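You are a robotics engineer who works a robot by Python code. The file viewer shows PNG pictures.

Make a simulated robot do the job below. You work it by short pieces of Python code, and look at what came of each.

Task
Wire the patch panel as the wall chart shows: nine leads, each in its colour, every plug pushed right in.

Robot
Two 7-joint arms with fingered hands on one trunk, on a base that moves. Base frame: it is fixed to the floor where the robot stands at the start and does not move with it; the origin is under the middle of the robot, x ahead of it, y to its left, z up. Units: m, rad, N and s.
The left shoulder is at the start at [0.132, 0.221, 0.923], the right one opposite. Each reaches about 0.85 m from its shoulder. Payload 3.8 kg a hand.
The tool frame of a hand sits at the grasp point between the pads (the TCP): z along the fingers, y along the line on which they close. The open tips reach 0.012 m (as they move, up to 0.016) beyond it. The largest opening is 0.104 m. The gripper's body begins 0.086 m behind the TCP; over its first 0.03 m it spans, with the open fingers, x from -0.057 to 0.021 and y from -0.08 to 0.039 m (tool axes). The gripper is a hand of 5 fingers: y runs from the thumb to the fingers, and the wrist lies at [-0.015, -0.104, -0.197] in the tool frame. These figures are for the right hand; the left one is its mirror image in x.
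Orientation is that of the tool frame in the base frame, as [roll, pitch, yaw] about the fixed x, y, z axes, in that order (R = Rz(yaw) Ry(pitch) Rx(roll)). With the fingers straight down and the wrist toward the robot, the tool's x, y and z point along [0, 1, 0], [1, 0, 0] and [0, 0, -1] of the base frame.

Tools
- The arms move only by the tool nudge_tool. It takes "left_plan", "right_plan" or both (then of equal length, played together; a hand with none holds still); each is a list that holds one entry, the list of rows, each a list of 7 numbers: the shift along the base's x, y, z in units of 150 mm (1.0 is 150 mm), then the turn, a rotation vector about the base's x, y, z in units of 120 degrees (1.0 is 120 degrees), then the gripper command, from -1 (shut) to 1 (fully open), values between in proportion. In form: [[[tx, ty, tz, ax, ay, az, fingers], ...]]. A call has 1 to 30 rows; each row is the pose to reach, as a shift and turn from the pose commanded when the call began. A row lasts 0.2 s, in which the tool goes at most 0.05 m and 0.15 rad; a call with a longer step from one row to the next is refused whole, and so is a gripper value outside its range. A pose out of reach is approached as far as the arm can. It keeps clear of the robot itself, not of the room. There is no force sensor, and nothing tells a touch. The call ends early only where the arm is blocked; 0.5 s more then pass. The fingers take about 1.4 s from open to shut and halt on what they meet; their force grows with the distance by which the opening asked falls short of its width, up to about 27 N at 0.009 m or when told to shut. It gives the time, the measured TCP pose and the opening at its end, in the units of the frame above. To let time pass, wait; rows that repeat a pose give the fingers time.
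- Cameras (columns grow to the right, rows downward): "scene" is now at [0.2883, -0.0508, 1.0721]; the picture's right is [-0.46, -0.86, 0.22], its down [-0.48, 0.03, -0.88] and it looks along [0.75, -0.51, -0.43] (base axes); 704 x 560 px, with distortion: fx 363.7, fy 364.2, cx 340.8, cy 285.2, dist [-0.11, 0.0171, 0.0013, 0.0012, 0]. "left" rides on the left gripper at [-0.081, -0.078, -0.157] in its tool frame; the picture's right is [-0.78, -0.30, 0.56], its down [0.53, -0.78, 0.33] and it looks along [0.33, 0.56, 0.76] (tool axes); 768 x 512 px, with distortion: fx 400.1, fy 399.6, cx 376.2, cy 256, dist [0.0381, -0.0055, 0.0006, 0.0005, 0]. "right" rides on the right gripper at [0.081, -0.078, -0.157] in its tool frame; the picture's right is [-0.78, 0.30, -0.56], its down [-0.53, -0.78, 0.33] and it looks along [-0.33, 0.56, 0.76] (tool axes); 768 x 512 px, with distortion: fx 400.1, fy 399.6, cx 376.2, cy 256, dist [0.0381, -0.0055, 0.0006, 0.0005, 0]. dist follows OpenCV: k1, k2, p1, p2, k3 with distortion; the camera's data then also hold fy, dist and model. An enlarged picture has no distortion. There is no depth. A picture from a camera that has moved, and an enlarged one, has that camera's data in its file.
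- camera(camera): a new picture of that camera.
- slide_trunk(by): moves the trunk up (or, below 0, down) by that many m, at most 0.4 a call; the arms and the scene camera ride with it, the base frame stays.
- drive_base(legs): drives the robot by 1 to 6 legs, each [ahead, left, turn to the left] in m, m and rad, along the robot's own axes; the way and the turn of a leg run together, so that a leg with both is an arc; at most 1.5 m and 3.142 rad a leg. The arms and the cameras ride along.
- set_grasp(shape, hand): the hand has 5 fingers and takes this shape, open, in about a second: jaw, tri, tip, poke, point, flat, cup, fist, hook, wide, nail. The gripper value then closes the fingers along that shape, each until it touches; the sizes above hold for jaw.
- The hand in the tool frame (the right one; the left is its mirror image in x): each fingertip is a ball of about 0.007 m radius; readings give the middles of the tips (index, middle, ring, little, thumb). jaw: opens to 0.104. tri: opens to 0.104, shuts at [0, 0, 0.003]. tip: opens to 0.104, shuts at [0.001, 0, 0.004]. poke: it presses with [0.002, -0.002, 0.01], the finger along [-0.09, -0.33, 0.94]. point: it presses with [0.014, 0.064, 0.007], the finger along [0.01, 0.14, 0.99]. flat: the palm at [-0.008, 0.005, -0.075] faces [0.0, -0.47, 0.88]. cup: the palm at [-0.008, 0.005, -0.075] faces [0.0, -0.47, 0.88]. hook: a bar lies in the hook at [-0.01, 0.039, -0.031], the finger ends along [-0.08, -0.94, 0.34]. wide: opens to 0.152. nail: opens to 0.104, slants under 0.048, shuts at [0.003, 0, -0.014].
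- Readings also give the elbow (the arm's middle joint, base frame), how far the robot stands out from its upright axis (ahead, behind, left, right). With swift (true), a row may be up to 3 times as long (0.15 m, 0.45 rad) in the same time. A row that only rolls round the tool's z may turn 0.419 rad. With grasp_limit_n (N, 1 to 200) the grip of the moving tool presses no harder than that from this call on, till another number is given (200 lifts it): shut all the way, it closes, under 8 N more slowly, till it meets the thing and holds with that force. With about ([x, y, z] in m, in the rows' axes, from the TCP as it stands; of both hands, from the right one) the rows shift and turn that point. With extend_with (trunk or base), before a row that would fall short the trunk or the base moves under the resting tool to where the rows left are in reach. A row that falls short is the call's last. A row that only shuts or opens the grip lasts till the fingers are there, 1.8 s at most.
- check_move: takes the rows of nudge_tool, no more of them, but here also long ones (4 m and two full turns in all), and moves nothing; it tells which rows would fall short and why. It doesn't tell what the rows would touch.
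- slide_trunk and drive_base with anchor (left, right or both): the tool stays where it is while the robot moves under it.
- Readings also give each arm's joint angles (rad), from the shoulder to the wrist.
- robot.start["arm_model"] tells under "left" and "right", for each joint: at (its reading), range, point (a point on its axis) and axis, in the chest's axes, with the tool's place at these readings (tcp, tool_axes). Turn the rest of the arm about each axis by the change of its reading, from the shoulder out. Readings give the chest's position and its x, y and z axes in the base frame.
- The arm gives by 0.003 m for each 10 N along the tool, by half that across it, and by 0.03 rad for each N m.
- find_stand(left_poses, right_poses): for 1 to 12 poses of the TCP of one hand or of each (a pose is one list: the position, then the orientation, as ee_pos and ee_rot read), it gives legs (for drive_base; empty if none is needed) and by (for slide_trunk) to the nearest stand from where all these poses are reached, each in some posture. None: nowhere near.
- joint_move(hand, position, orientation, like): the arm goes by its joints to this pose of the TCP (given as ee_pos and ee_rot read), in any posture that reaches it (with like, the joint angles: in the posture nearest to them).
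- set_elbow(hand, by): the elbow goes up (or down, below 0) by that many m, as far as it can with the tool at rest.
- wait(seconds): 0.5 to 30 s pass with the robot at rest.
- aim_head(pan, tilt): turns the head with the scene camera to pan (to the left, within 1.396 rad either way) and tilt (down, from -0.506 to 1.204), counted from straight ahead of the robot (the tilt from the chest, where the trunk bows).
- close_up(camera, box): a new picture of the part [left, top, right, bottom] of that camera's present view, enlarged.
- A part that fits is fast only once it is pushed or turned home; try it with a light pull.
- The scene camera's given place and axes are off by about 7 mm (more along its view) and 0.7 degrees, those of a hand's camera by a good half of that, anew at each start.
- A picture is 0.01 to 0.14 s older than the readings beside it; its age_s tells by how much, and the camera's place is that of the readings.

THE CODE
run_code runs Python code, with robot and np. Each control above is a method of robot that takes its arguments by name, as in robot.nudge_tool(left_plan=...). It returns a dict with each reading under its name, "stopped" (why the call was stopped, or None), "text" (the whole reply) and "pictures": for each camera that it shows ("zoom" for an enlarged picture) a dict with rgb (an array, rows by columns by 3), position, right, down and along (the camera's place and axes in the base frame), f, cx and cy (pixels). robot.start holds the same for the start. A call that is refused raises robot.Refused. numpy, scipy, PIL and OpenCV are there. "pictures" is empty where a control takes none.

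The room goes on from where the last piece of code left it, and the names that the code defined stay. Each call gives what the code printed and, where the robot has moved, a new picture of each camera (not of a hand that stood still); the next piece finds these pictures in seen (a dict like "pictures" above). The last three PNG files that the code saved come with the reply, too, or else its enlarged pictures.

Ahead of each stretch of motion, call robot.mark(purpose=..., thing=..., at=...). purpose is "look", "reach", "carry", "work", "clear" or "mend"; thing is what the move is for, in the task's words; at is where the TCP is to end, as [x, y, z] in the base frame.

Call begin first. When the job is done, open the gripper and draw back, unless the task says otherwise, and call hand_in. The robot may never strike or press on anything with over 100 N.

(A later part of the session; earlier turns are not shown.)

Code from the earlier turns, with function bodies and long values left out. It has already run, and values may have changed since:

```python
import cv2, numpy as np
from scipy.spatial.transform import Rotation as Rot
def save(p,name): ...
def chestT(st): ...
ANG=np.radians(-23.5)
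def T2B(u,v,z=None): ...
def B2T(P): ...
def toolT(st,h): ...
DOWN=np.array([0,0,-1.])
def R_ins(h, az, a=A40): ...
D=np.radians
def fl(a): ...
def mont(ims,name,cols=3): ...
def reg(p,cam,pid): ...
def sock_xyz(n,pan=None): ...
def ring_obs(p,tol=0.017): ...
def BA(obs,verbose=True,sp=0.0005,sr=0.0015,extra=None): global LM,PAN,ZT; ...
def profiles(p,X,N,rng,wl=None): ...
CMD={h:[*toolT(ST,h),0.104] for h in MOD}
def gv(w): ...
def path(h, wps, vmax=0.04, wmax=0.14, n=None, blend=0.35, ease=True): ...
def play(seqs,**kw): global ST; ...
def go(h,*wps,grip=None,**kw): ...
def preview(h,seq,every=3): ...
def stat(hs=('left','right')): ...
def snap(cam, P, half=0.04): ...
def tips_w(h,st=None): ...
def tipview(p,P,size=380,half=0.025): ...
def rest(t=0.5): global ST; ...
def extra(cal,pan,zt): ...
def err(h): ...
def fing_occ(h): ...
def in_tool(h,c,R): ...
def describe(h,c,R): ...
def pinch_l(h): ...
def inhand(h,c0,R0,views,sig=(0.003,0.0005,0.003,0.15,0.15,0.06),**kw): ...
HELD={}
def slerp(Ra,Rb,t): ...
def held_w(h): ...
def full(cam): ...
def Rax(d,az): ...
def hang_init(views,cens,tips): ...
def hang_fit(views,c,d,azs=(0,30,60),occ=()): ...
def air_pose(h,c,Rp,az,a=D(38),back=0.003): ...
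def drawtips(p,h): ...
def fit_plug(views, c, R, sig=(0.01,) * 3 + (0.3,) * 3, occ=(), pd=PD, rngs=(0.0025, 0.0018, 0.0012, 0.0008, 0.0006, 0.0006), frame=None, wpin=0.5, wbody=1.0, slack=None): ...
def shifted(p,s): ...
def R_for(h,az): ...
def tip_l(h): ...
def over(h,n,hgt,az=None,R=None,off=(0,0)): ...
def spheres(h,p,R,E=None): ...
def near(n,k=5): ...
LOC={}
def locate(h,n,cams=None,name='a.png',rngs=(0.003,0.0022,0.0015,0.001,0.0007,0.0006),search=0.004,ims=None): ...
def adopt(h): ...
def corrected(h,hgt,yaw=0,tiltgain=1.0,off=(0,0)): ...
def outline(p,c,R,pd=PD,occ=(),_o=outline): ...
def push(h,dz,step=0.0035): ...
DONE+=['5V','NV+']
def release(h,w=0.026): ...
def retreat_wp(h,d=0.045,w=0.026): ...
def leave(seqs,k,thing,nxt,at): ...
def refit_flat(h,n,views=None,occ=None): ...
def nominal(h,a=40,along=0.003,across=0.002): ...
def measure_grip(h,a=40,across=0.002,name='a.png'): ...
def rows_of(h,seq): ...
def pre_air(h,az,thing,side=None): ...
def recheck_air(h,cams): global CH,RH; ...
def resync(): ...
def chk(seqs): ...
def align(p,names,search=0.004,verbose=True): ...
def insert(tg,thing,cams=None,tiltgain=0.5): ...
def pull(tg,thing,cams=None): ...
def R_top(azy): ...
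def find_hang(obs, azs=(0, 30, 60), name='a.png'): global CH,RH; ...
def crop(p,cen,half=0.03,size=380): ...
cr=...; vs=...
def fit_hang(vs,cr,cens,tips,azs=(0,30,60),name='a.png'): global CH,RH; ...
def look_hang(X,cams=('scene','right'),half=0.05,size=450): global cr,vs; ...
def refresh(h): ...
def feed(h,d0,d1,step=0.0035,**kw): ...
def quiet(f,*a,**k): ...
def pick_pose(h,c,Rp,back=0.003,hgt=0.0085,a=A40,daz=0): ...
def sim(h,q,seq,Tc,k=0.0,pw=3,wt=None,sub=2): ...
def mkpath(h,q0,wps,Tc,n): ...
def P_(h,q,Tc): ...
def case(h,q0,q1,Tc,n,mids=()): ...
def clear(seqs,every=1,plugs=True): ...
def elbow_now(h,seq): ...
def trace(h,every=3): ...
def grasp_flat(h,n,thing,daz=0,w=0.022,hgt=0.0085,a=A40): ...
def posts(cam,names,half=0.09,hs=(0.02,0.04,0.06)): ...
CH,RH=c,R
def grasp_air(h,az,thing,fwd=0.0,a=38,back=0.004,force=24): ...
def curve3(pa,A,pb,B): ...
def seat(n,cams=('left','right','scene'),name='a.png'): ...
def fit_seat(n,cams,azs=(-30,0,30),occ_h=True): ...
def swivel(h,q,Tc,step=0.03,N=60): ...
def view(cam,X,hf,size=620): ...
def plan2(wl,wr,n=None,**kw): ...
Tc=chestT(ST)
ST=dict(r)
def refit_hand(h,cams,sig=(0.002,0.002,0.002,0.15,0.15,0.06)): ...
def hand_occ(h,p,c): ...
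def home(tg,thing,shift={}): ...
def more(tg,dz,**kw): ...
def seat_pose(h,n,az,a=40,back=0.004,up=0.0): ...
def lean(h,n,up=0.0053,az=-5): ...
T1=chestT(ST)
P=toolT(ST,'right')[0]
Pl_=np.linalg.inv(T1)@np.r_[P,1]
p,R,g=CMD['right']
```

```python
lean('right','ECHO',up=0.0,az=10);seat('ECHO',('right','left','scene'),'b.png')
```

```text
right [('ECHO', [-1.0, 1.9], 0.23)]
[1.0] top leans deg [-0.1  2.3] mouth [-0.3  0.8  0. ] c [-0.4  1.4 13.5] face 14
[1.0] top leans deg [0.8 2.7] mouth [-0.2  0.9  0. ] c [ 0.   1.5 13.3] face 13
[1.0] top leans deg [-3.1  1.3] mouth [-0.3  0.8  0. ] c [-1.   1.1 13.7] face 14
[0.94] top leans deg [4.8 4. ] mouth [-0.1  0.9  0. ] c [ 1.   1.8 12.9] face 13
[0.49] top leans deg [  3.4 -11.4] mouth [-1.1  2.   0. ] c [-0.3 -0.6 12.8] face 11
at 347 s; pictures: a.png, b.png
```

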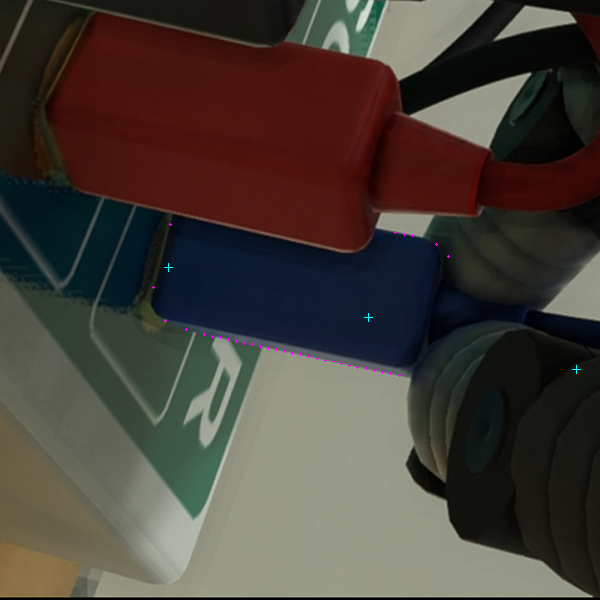

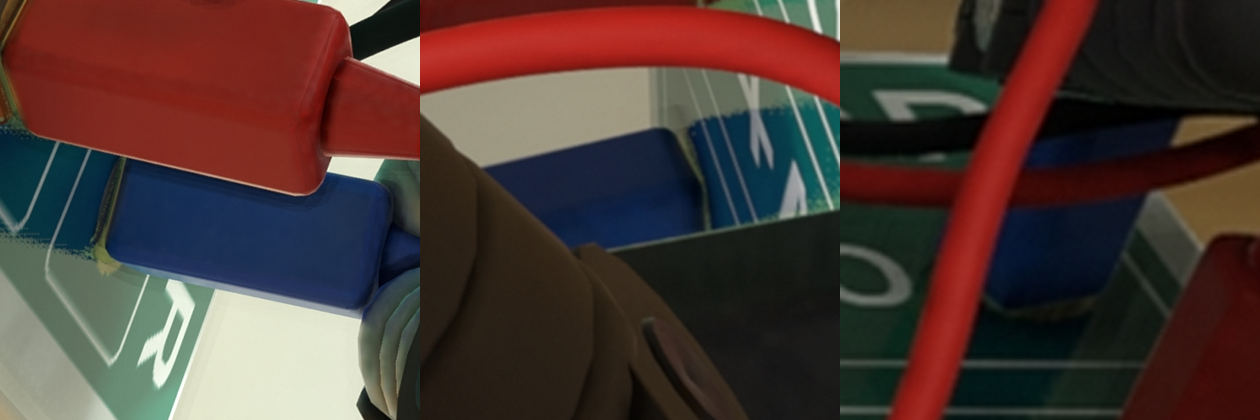

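```python
p,R,g=CMD['right'];d=T2B(0,0.0022,0.0168)
robot.mark(purpose='work',thing='blue lead: light pull at SONAR ECHO',at=fl(p+d))
play({'right':[(p+d*k/4,R,g) for k in (1,2,3,4)]});rest();stat()
lean('right','ECHO',up=0.0,az=10);seat('H',('left',),'b.png')
```

```text
left tcp [ 0.8695 -0.3042  0.9075] err [-1.3 -0.5  0.5] [-3.  3. -3.] gap 0.0071 tips [-0.0015, 0.0101, 0.0039] [-0.0011, -0.0099, 0.0021] q [ 1.64 -0.02 -1.74  1.3   0.61 -0.61 -0.  ] E [0.616 0.109 1.102]
right tcp [ 0.9747 -0.4604  0.9224] err [0.2 0.1 0.7] [ 0. -2. -6.] gap 0.0003 tips [0.0021, 0.0078, 0.0039] [-0.0013, -0.0086, 0.0025] q [ 0.96  0.77 -0.35  1.1   1.56 -1.08 -1.99] E [ 0.502 -0.494  1.001]
  right [('ECHO', [-1.2, 0.7], 0.21)]
[1.0] top leans deg [0.6 1.6] mouth [-0.3  0.7  0. ] c [-0.2  1.1 13.5] face 13
[0.97] top leans deg [1.6 1.8] mouth [-0.1  0.9  0. ] c [ 0.3  1.4 13.3] face 13
[0.97] top leans deg [-2.8  0.3] mouth [-0.4  1.1  0. ] c [-1.1  1.1 13.1] face 19
[0.97] top leans deg [5.1 3.1] mouth [-0.   0.8  0. ] c [ 1.1  1.5 12.9] face 12
[0.42] top leans deg [ 0.  -3.4] mouth [-0.6  1.   0. ] c [-0.6  0.3 12.6] face 12
at 350 s; pictures: scene, a.png, b.png
```

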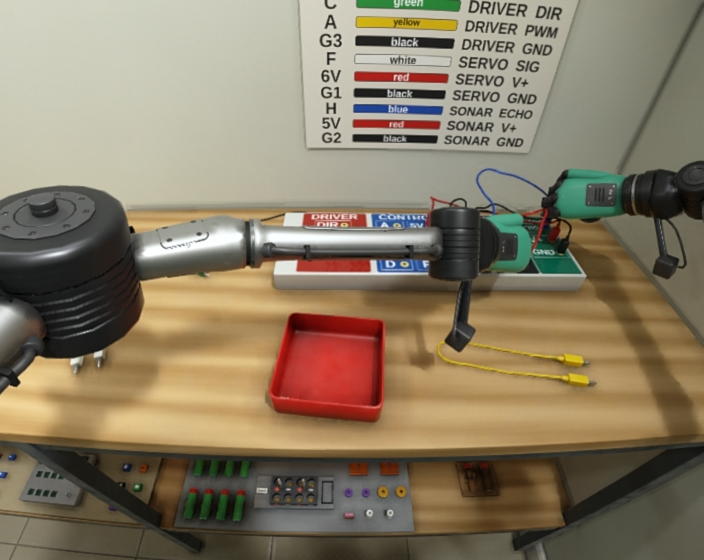

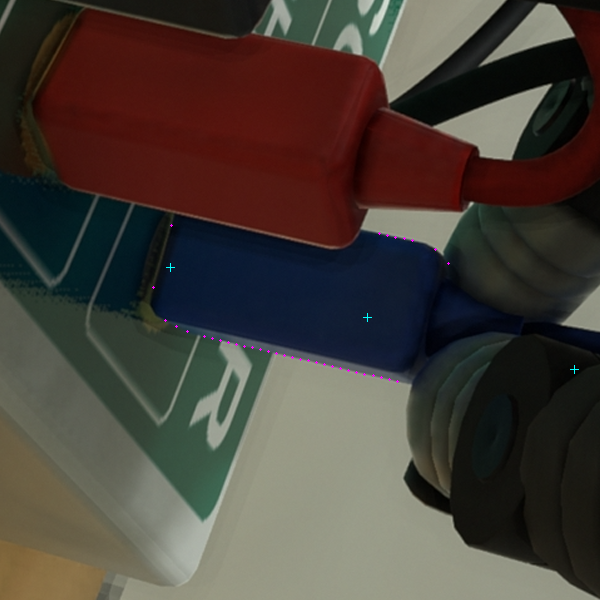

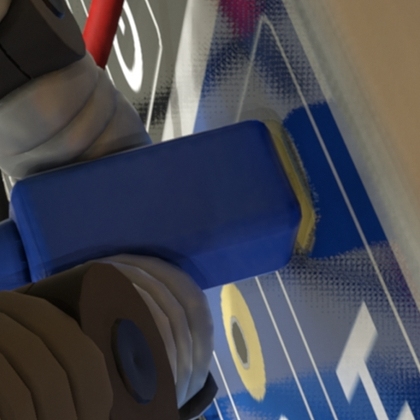

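```python
DONE.append('ECHO')
def seats(lst,name='a.png',half=0.011,size=400,cols=3):
    ims=[]
    for cam,n in lst:
        X=sock_xyz(n)+[0,0,0.003];z=snap(cam,X,half*1.3);im=crop(z,X,half,size)['rgb']
        im=np.ascontiguousarray(np.rot90(im,{'left':-1,'right':1,'scene':0}[cam]));im=np.clip((im/255.)**0.7*255,0,255).astype('u1');cv2.putText(im,n+' '+cam,(5,20),0,0.6,(255,255,0),2);ims.append(im)
    mont(ims,name,cols)
seats([('right','SV+'),('right','SGND'),('right','G2'),('right','NV+'),('right','NGND'),('right','ECHO'),('left','6V'),('left','H'),('left','SV+')])
```

```text
at 350 s; pictures: a.png
```

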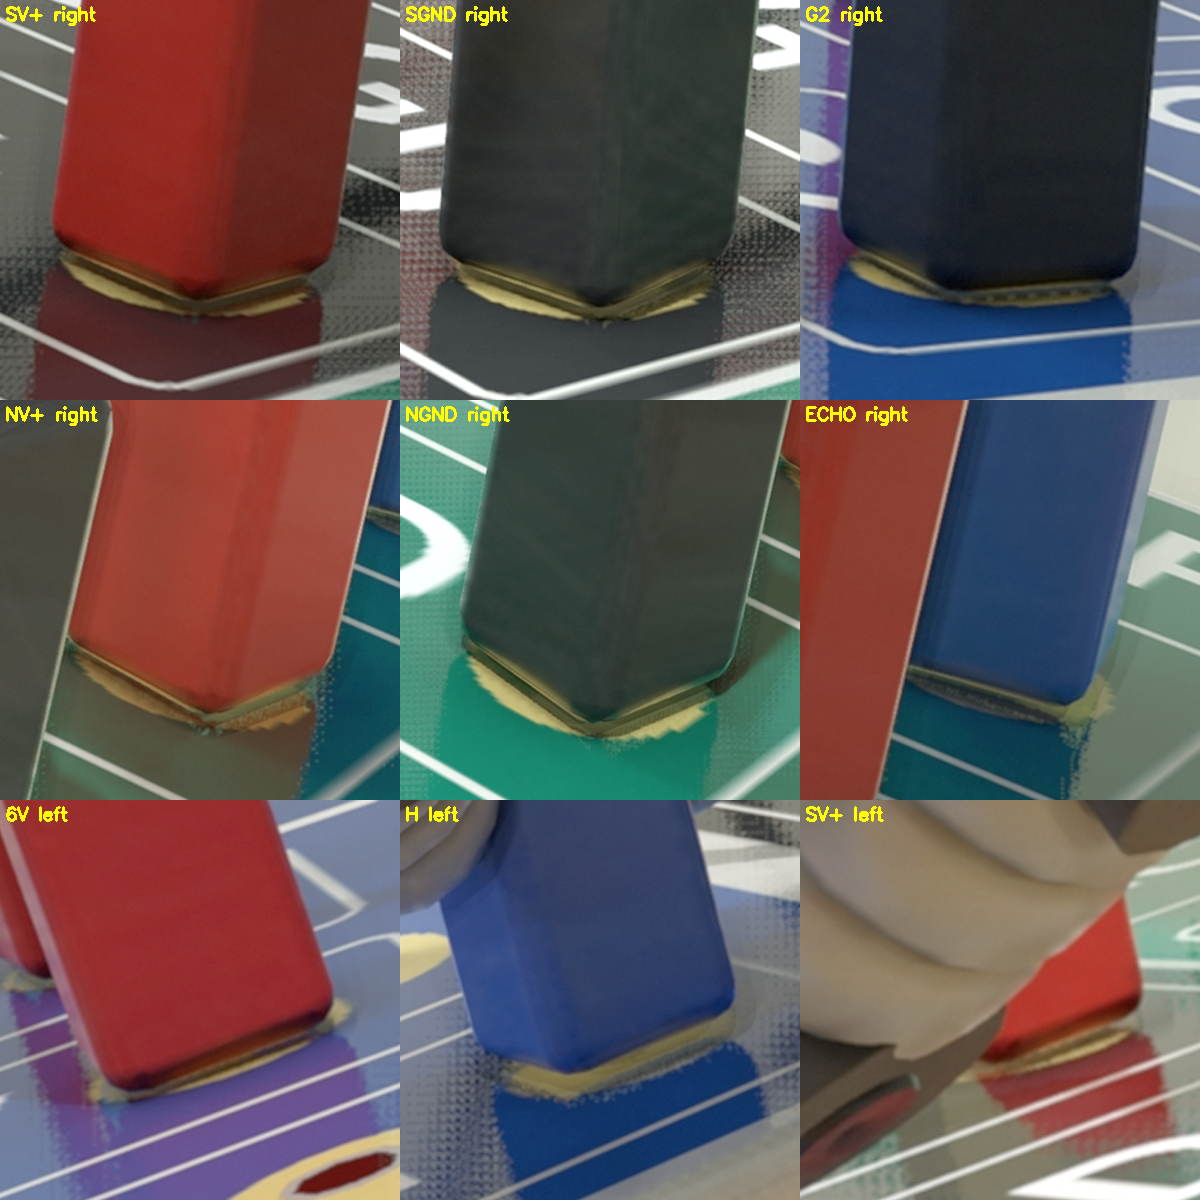

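```python
DONE.remove('H')
play({'right':push('right',-0.002)});stat(['right']);seats([('right','ECHO')],'c.png')
p,R,g=CMD['right'];R2=R_ins('right',ANG+D(10),D(40))
wr=[(p-0.035*R[:,2]+[0,0,0.008],R,0.022,0.015),(T2B(0.905,-0.445,0.995),R2,0.026,0.02)]
pl_,Rl_,_=CMD['left'];wl=[(pl_+[0,0,0.0165],Rl_,0.0,0.005)]
S=plan2(wl,wr);trace('right')
if plan2.ok:
    robot.mark(purpose='mend',thing='blue lead: lift the H plug clear to press it home again',at=fl(wl[0][0]))
    play({'right':release('right',0.022)});play(S);rest();stat()
    HELD['left']=in_tool('left',sock_xyz('H')+[0,0,0.0133+0.0165],Rax(DOWN,ANG+D(3)))
    locate('left','H',cams=('left','right'),rngs=(0.004,0.003,0.002,0.0012,0.0008,0.0006))
```

```text
right tcp [ 0.9736 -0.4596  0.9234] err [-0.5  1.3 -0.3] [-1.  1. -5.] gap 0.0003 tips [0.0021, 0.0078, 0.0039] [0.0013, -0.0083, 0.0027] q [ 0.97  0.78 -0.35  1.11  1.56 -1.09 -1.98] E [ 0.501 -0.495  1.002]
clear: [('l:panel', 0.024, 0, 'idx1'), ('r:side', 0.006, 6, 'wrist'), ('r:p:NV+', 0.016, 0, 'th1'), ('r:p:ECHO', 0.022, 0, 'th1')]
rows 7 span [0.19, 0.18, 0.17, 0.16] ok True
right [(45, [0.5, -0.5, 1.0]), (47, [0.48, -0.52, 1.01]), (46, [0.48, -0.53, 1.02])] [ 0.93  0.91 -0.25  1.3   1.75 -1.36 -2.03]
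left tcp [ 0.8694 -0.3033  0.9247] err [-1.   0.4  1.2] [-3.  3. -3.] gap 0.0061 tips [-0.0008, 0.0081, 0.0033] [-0.0039, -0.0119, 0.0018] q [ 1.67 -0.01 -1.73  1.31  0.65 -0.63 -0.03] E [0.617 0.11  1.112]
right tcp [ 0.9036 -0.4435  0.9941] err [-0.7  2.  -0.9] [ 1. -1.  0.] gap 0.0269 tips [0.0004, 0.0195, 0.0037] [-0.0008, -0.021, 0.0031] q [ 0.92  0.91 -0.24  1.3   1.75 -1.36 -2.03] E [ 0.476 -0.525  1.019]
  left [('H', [-0.4, 0.1], 0.76), ('G3', [-0.4, 0.0], 0.81)]
  right [('H', [0.5, -1.1], 0.67), ('F', [0.5, -1.2], 0.83)]
left H tip-socket mm [-0.93 -4.13 -0.15] tilt deg [ 4.1 -4.5] inl [0.39, 0.88] moved [-2.9 -2.  -3.1] slack [[0.1, 0.1], [-0.1, 0.1]]
in tool c [-10.7   1.7   7.6] a 42.2 side 4.3 roll -6.0 tip [-30.6   3.7  25.7]
at 356 s; pictures: scene, right, left, c.png, a.png
```

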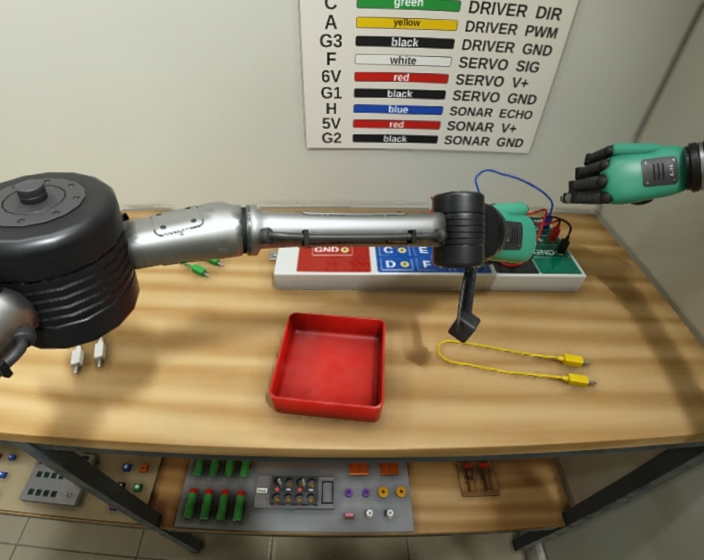

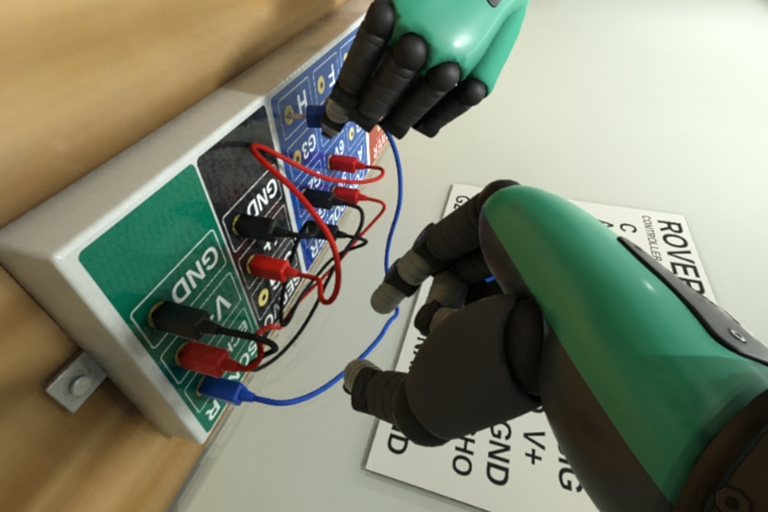

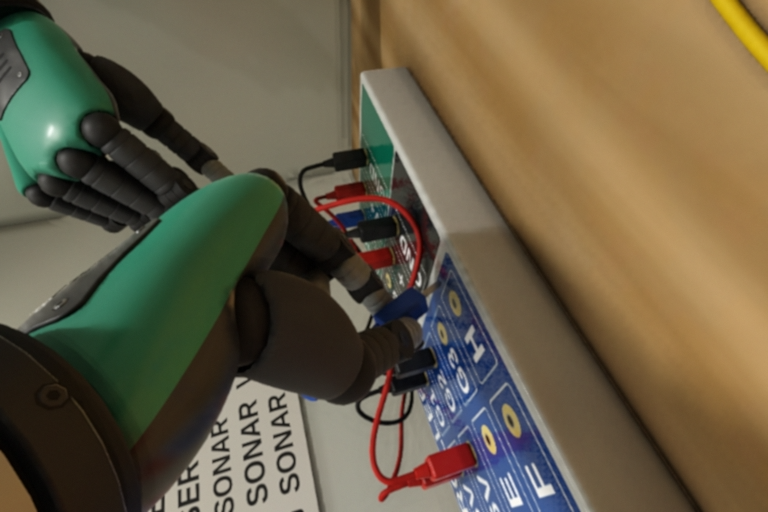

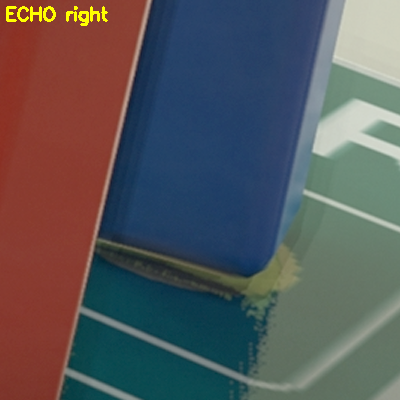

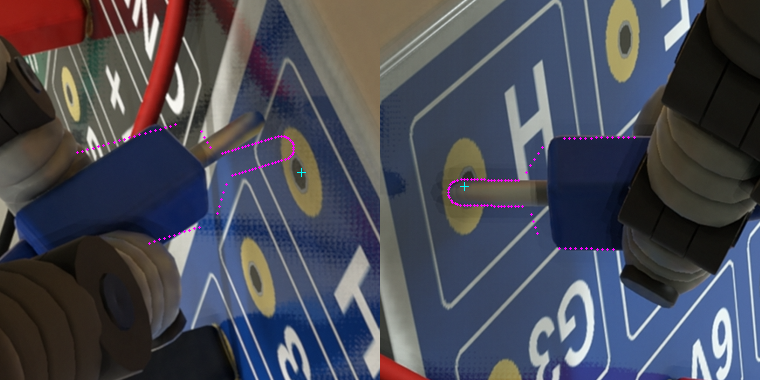

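```python
X=sock_xyz('H')+[0,0,0.02]
look_hang(X,cams=('left','right'),half=0.03,size=500)
```

```text
at 356 s; pictures: a.png
```

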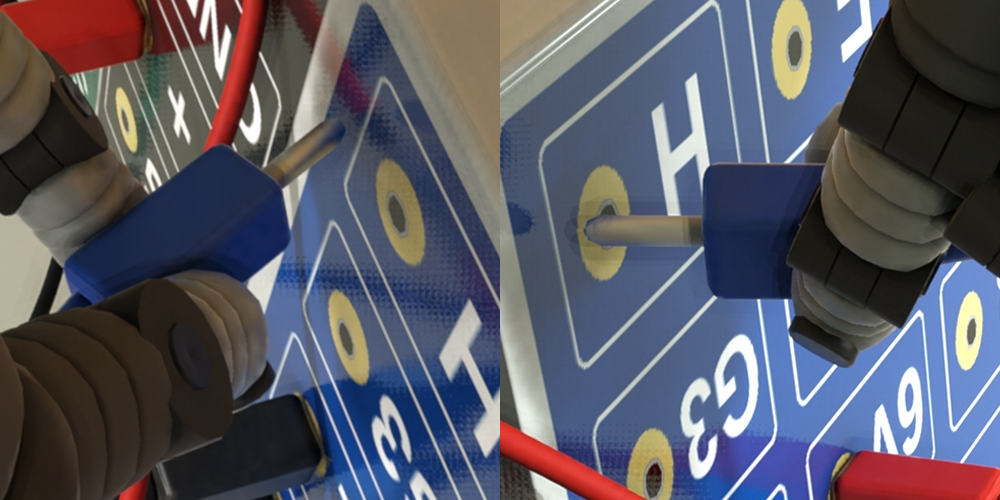

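```python
for v in vs: v['occ']=hand_occ('left',v,X)
fit_hang(vs,cr,[(180,245),(310,232)],[(342,125),(85,231)],azs=(-20,0,20),name='b.png')
describe('left',CH,RH);HELD['left']=in_tool('left',CH,RH)
quiet(locate,'left','H',cams=('left','right'));describe('left',*LOC['left'][1:3])
```

```text
tri [ 0.868  -0.3041  0.9137] [0.1 0.1 0.  0. ]
hang [ 0.8684 -0.3033  0.9141] axis [-0.0777 -0.391  -0.9171] face az [(11, 1.8), (11, 1.8), (11, 1.8)] [0.89, 0.91]
in tool c [-8.9  0.   5.7] a 33.3 side 22.8 roll -10.7 tip [-29.7  10.5  19.4]
left H tip-socket mm [ -4.53 -11.26   3.95] tilt deg [ -4.4 -22.3] inl [0.9, 0.96] moved [ 0.8 -0.4 -0.5] slack [[-0.2, -0.0], [-0.1, -0.0]]
in tool c [-8.8  0.4  6.7] a 33.3 side 22.7 roll -11.6 tip [-29.6  10.8  20.4]
at 356 s; pictures: b.png, a.png
```

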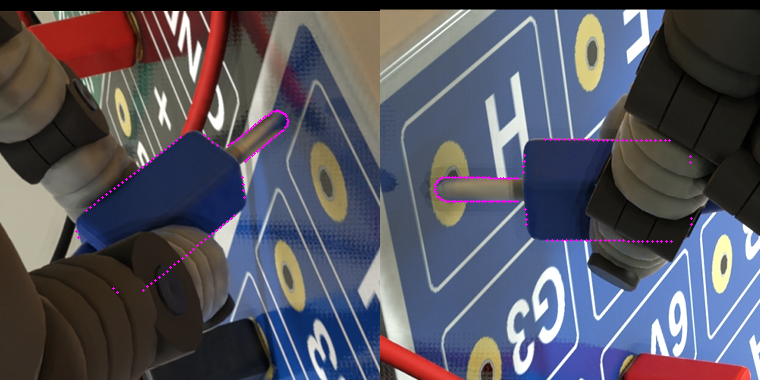

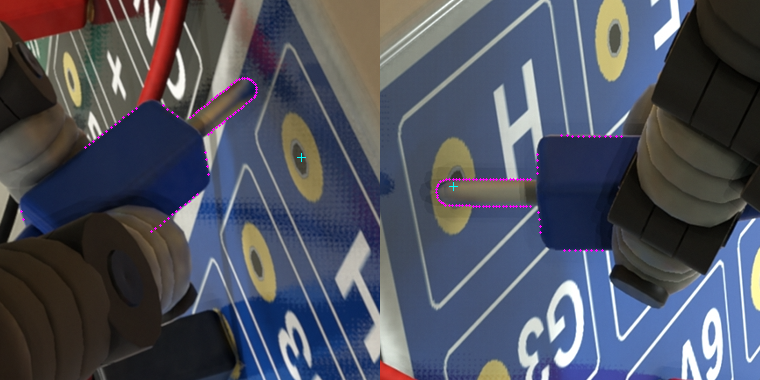

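```python
adopt('left');w=corrected('left',0.0035,tiltgain=0.9);s=path('left',[w],n=7)
ok=clear({'left':s})
if ok and chk({'left':s}):
    robot.mark(purpose='mend',thing='blue lead: H',at=fl(w[0]));play({'left':s});rest();stat(['left']);quiet(locate,'left','H',cams=('left','right'));describe('left',*LOC['left'][1:3])
```

```text
clear: []
left tcp [ 0.8724 -0.3041  0.9247] err [ 0.1  0.5 -0.2] [-2.  1. -1.] gap 0.006 tips [-0.0021, 0.008, 0.0031] [0.0038, -0.01, 0.0024] q [ 1.68 -0.18 -1.68  1.14  0.78 -0.9  -0.41] E [0.609 0.06  1.113]
left H tip-socket mm [4.36 1.69 1.17] tilt deg [-2.6 -4.4] inl [0.44, 0.47] moved [ 4.3  1.6 -1.2] slack [[0.4, -0.4], [0.4, 0.3]]
in tool c [-7.8 -0.6 11.2] a 30.9 side 24.3 roll -10.9 tip [-28.9  10.5  23.8]
at 358 s; pictures: scene, left, a.png
```

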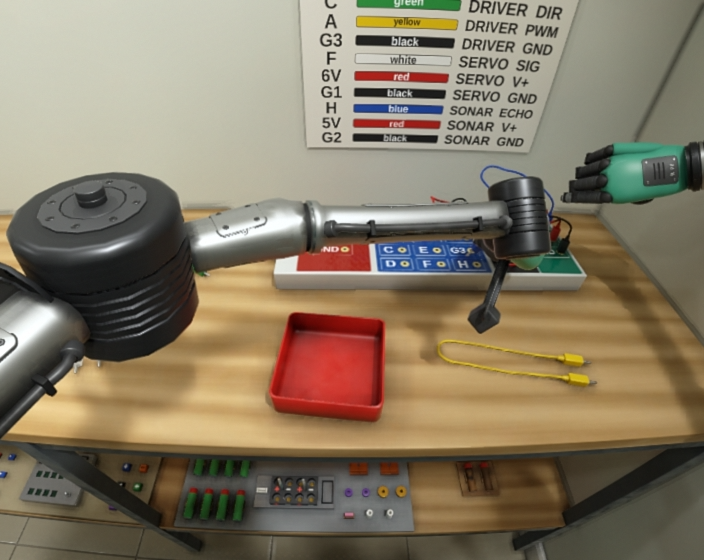

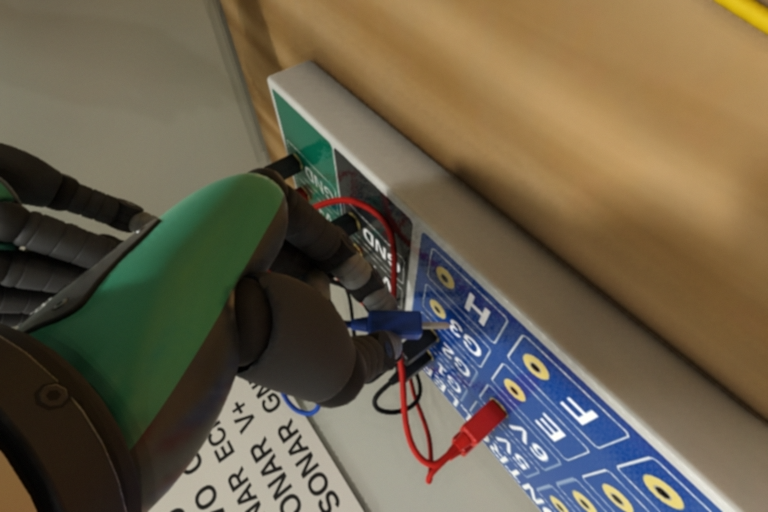

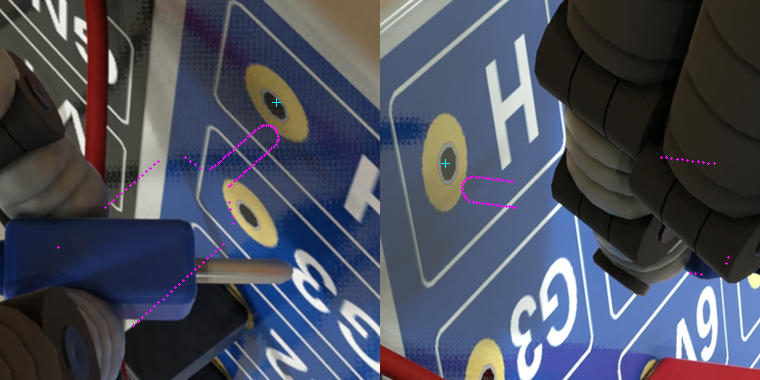

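```python
Rn=R_ins('left',ANG,D(37));Pn=sock_xyz('H')+T2B(-0.002,0,0.0405)
s=path('left',[(Pn,Rn,0.0)],n=6);robot.mark(purpose='mend',thing='blue lead: H',at=fl(Pn))
play({'left':s},grasp_limit_n=14);rest();stat(['left'])
X=sock_xyz('H')+[0,0,0.022];look_hang(X,cams=('left','right'),half=0.03,size=500)
```

```text
left tcp [ 0.869  -0.3019  0.9253] err [-0.3  1.3 -0.1] [2. 5. 4.] gap 0.0079 tips [-0.0012, 0.0081, 0.003] [-0.0001, -0.0125, 0.0027] q [ 1.49  0.   -1.51  1.32  0.56 -0.73 -0.22] E [0.612 0.111 1.067]
at 361 s; pictures: scene, left, a.png
```

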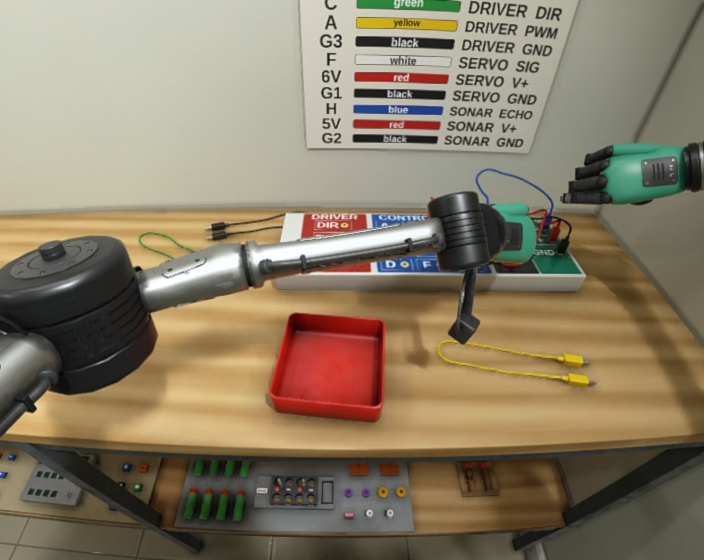

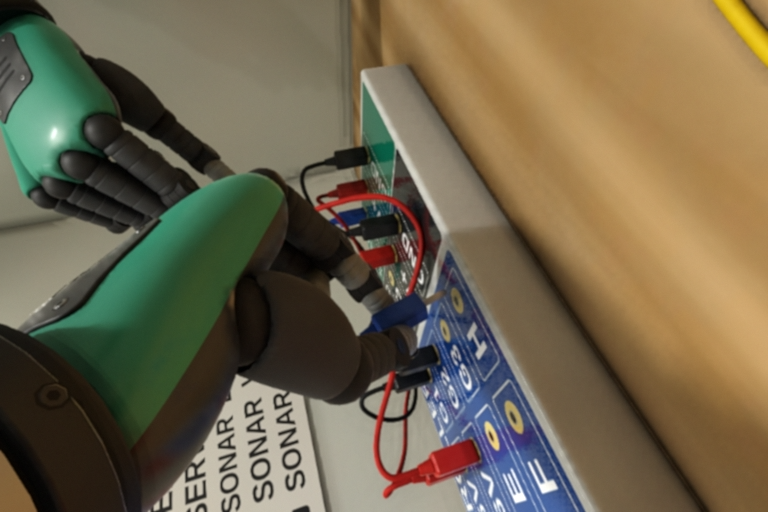

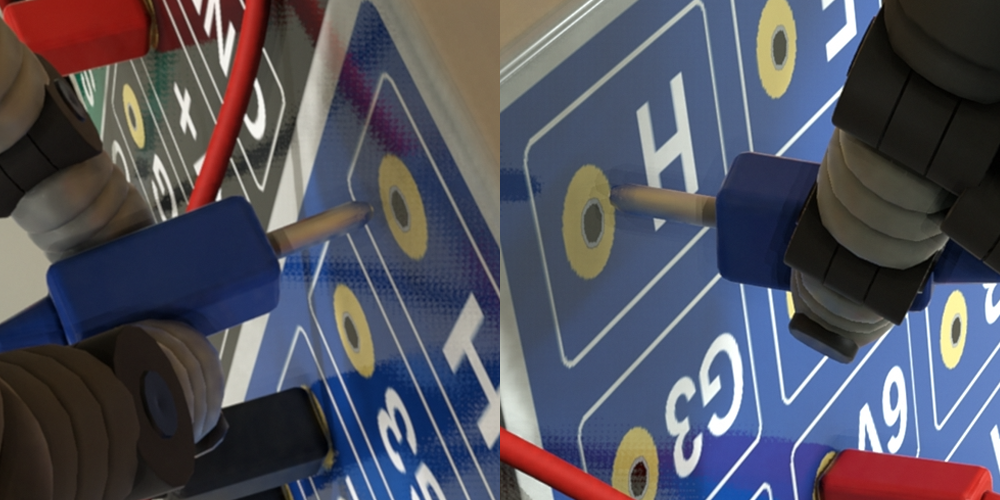

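```python
for v in vs: v['occ']=hand_occ('left',v,X)
fit_hang(vs,cr,[(168,278),(322,228)],[(370,209),(110,195)],azs=(-20,0,20),name='b.png')
describe('left',CH,RH);HELD['left']=in_tool('left',CH,RH)
quiet(locate,'left','H',cams=('left','right'));describe('left',*LOC['left'][1:3])
```

```text
tri [ 0.8689 -0.3014  0.9171] [1.2 1.2 1.6 1.6]
hang [ 0.8694 -0.3008  0.9167] axis [-0.0796 -0.0695 -0.9944] face az [(-3, 1.32), (-3, 1.29), (-45, 1.31)] [0.67, 0.65]
in tool c [-6.5 -1.1  5.5] a 32.7 side 3.9 roll 2.8 tip [-29.2   0.7  20.1]
left H tip-socket mm [-3.92 -0.93  3.8 ] tilt deg [-4.6 -3. ] inl [0.46, 0.72] moved [ 0.5 -1.7 -1.2] slack [[0.2, -0.0], [0.0, 0.2]]
in tool c [-7.2  0.6  6.7] a 32.7 side 2.9 roll 0.6 tip [-29.8   2.   21.2]
at 361 s; pictures: b.png, a.png
```

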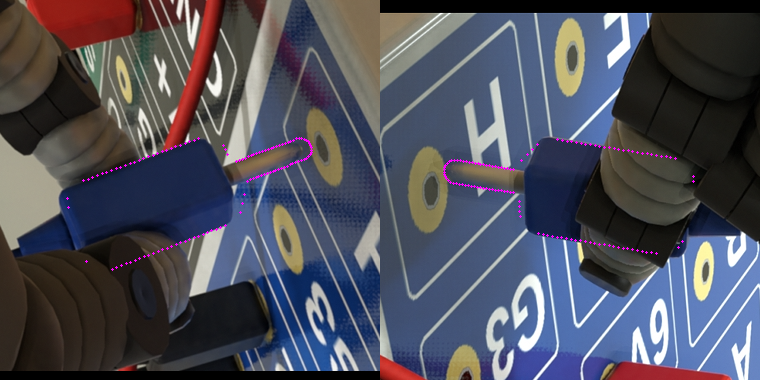

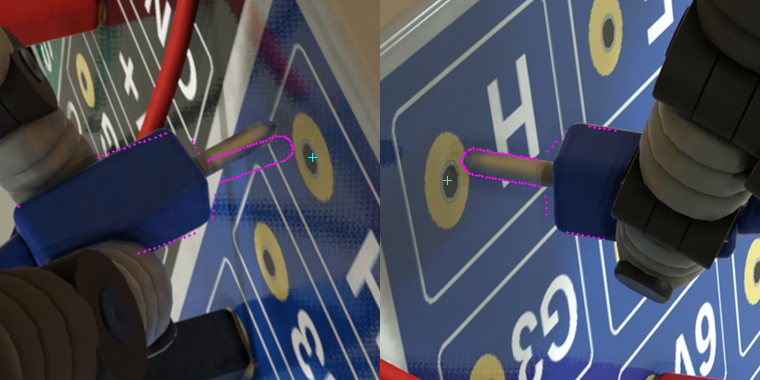

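```python
rest(1.0);stat(['left']);look_hang(X,cams=('left','right','left'),half=0.03,size=450)
```

```text
left tcp [ 0.869  -0.302   0.9253] err [-0.3  1.2 -0.1] [1. 4. 4.] gap 0.0079 tips [-0.0002, 0.0088, 0.0034] [-0.0007, -0.012, 0.0034] q [ 1.49 -0.   -1.51  1.32  0.56 -0.73 -0.22] E [0.612 0.111 1.067]
at 362 s; pictures: scene, a.png
```

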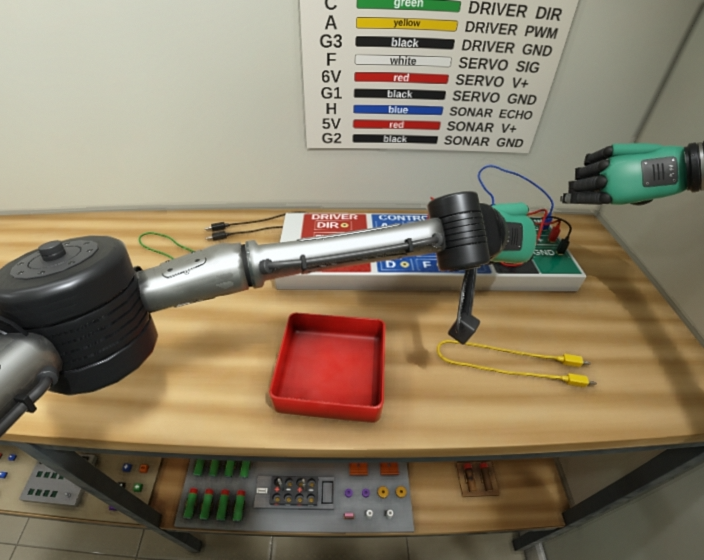

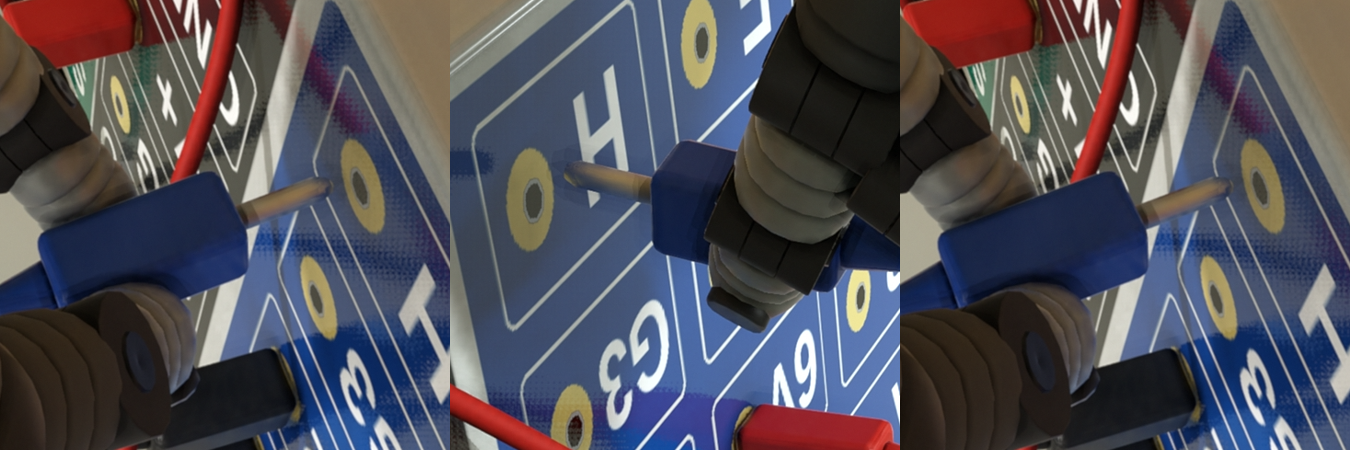

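```python
rest(3.0);ims=[]
for k in range(3):
    look_hang(X,cams=('left','right'),half=0.03,size=400);ims+=[c['rgb'] for c in cr]
    if k<2: rest(0.5)
mont(ims[0::2]+ims[1::2],'a.png');stat(['left'])
```

```text
left tcp [ 0.869  -0.302   0.9253] err [-0.3  1.2 -0.1] [1. 4. 4.] gap 0.0083 tips [-0.0002, 0.0088, 0.0034] [0.0009, -0.0117, 0.0028] q [ 1.49  0.   -1.51  1.32  0.56 -0.73 -0.22] E [0.612 0.111 1.067]
at 366 s; pictures: scene, a.png
```

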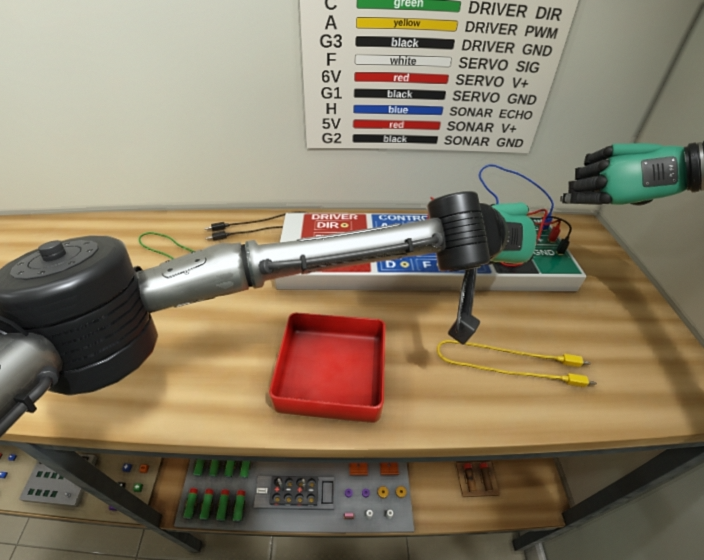

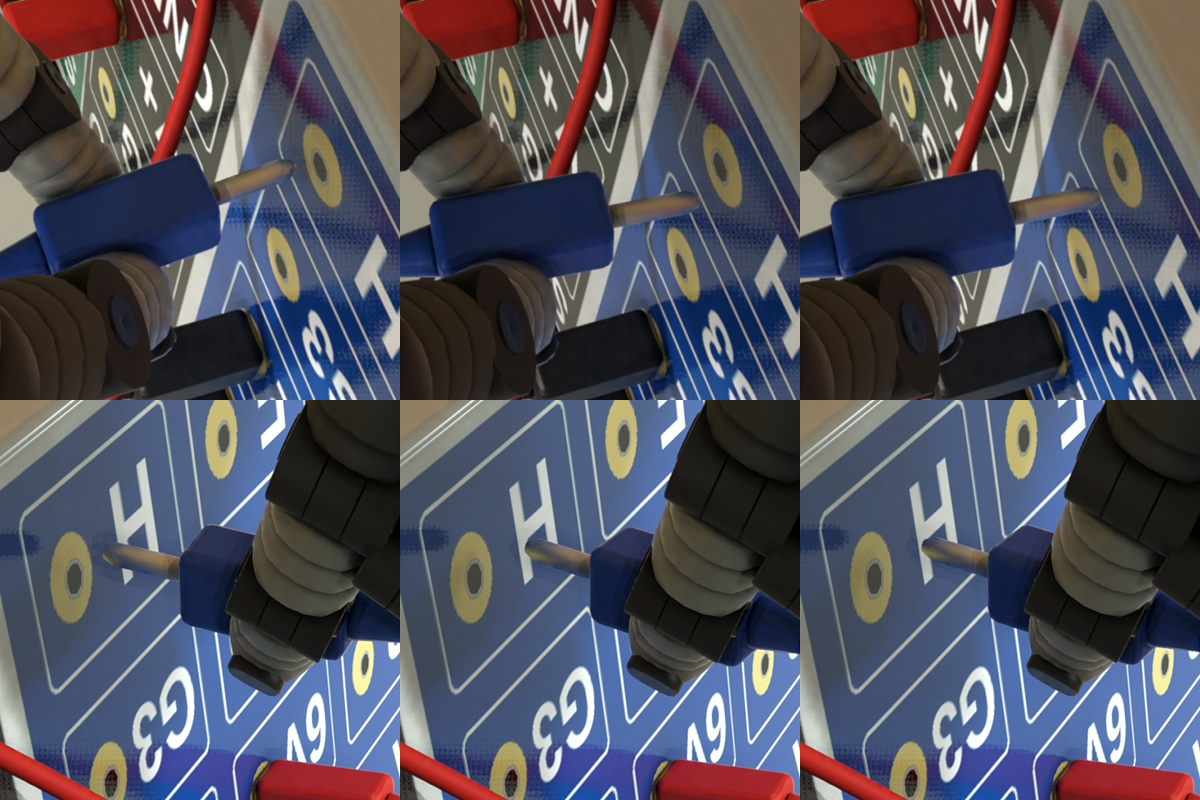

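```python
play({'left':[tuple(CMD['left'])]},grasp_limit_n=19);ims=[]
for k in range(2):
    rest(0.5);look_hang(X,cams=('left','right'),half=0.03,size=500);ims+=[c['rgb'] for c in cr]
mont(ims,'a.png',2);stat(['left'])
```

```text
left tcp [ 0.869  -0.302   0.9253] err [-0.3  1.2 -0.1] [1. 4. 4.] gap 0.0075 tips [-0.0002, 0.0088, 0.0034] [0.001, -0.0113, 0.0015] q [ 1.49  0.   -1.51  1.32  0.56 -0.73 -0.22] E [0.612 0.111 1.067]
at 368 s; pictures: scene, a.png
```

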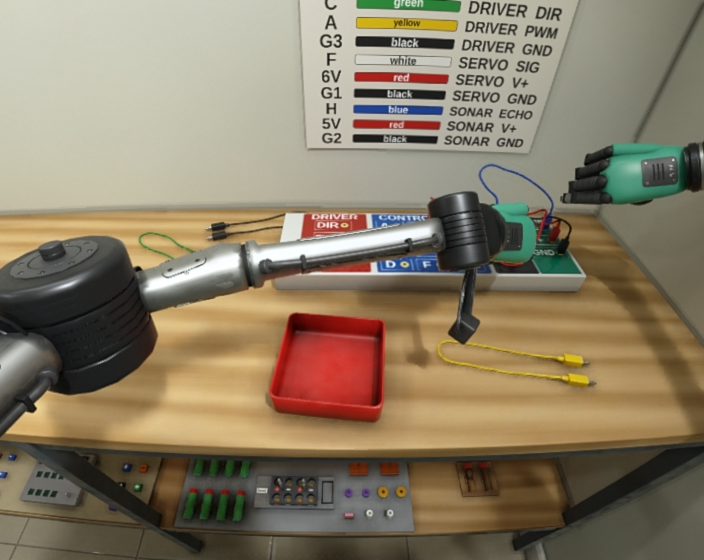

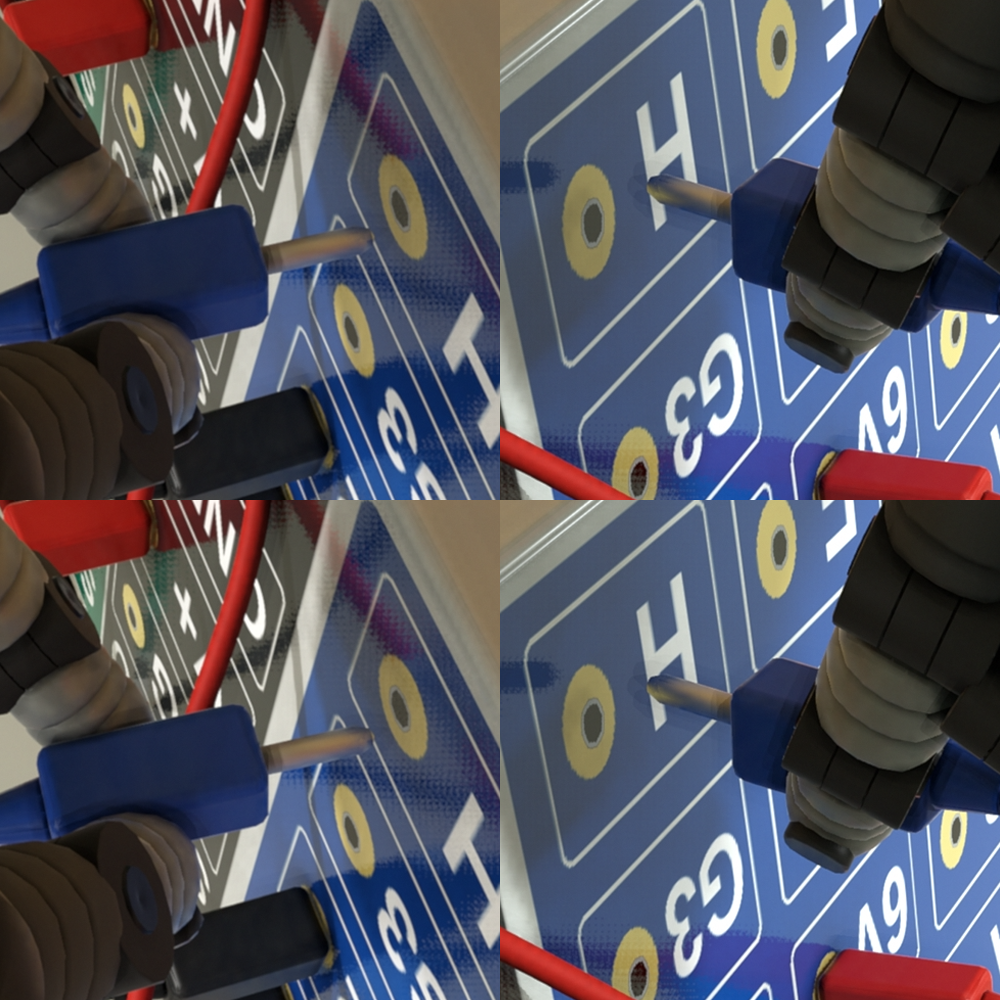

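```python
for v in vs: v['occ']=hand_occ('left',v,X)
fit_hang(vs,cr,[(155,278),(335,245)],[(372,238),(148,185)],azs=(-20,0,20),name='b.png')
describe('left',CH,RH);HELD['left']=in_tool('left',CH,RH)
quiet(locate,'left','H',cams=('left','right'));describe('left',*LOC['left'][1:3])
```

```text
tri [ 0.8703 -0.3023  0.9186] [0.8 0.8 0.8 0.8]
hang [ 0.8706 -0.3016  0.9195] axis [-0.1301  0.1074 -0.9857] face az [(-1, 1.5), (-1, 1.63), (40, 1.48)] [0.87, 0.76]
in tool c [-3.6 -0.4  4.8] a 29.7 side -6.2 roll 1.6 tip [-27.   -3.3  18.1]
left H tip-socket mm [-3.6   4.52  6.56] tilt deg [-7.4  6.1] inl [0.85, 0.77] moved [ 1.   0.3 -1.4] slack [[0.2, -0.2], [0.3, 0.0]]
in tool c [-4.2 -0.7  6.4] a 29.8 side -6.1 roll 1.1 tip [-27.5  -3.6  19.8]
at 368 s; pictures: b.png, a.png
```

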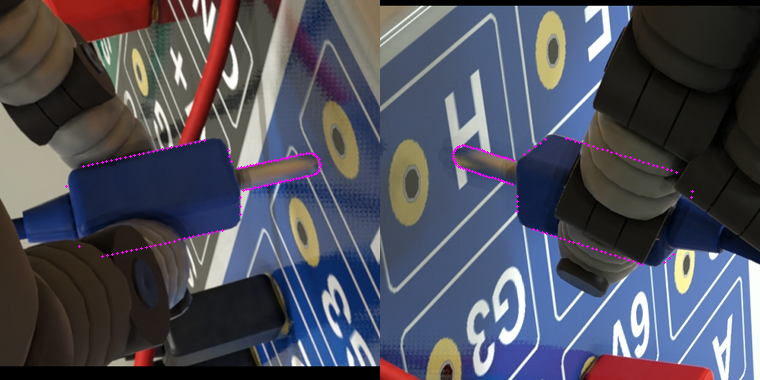

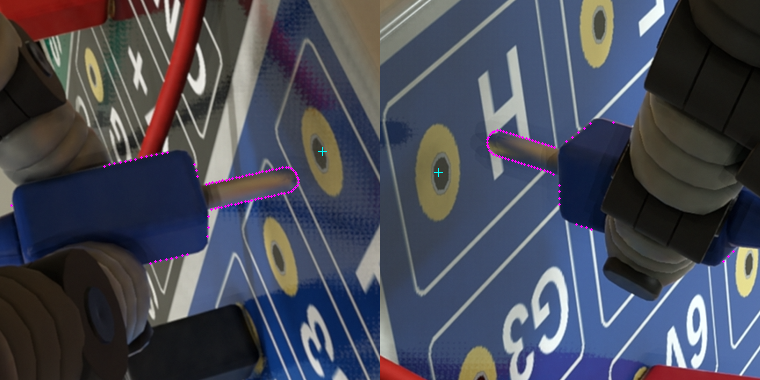

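```python
adopt('left');w=corrected('left',0.0025,tiltgain=0.6);s=path('left',[w],n=4)
s2=s+[(w[0]+DOWN*0.022,w[1],0.0)]
if clear({'left':s2}) and chk({'left':s}):
    robot.mark(purpose='work',thing='blue lead: H',at=fl(w[0]));play({'left':s});rest();stat(['left']);quiet(locate,'left','H',cams=('left','right'));describe('left',*LOC['left'][1:3])
```

```text
clear: [('l:panel', 0.012, 4, 'th1')]
left tcp [ 0.8702 -0.3038  0.9209] err [ 0.2  1.6 -0.7] [2. 6. 2.] gap 0.0075 tips [-0.0002, 0.0088, 0.0034] [-0.0003, -0.0111, 0.0021] q [ 1.42  0.02 -1.5   1.36  0.35 -0.69 -0.12] E [0.607 0.121 1.046]
left H tip-socket mm [-0.62 -0.06  2.33] tilt deg [-2.9  2.1] inl [0.92, 0.65] moved [-0.9 -0.5  0.3] slack [[-0.2, 0.1], [-0.2, -0.2]]
in tool c [-4.4 -0.2  5.5] a 30.0 side -5.7 roll 0.4 tip [-27.7  -2.9  19. ]
at 369 s; pictures: scene, left, a.png
```

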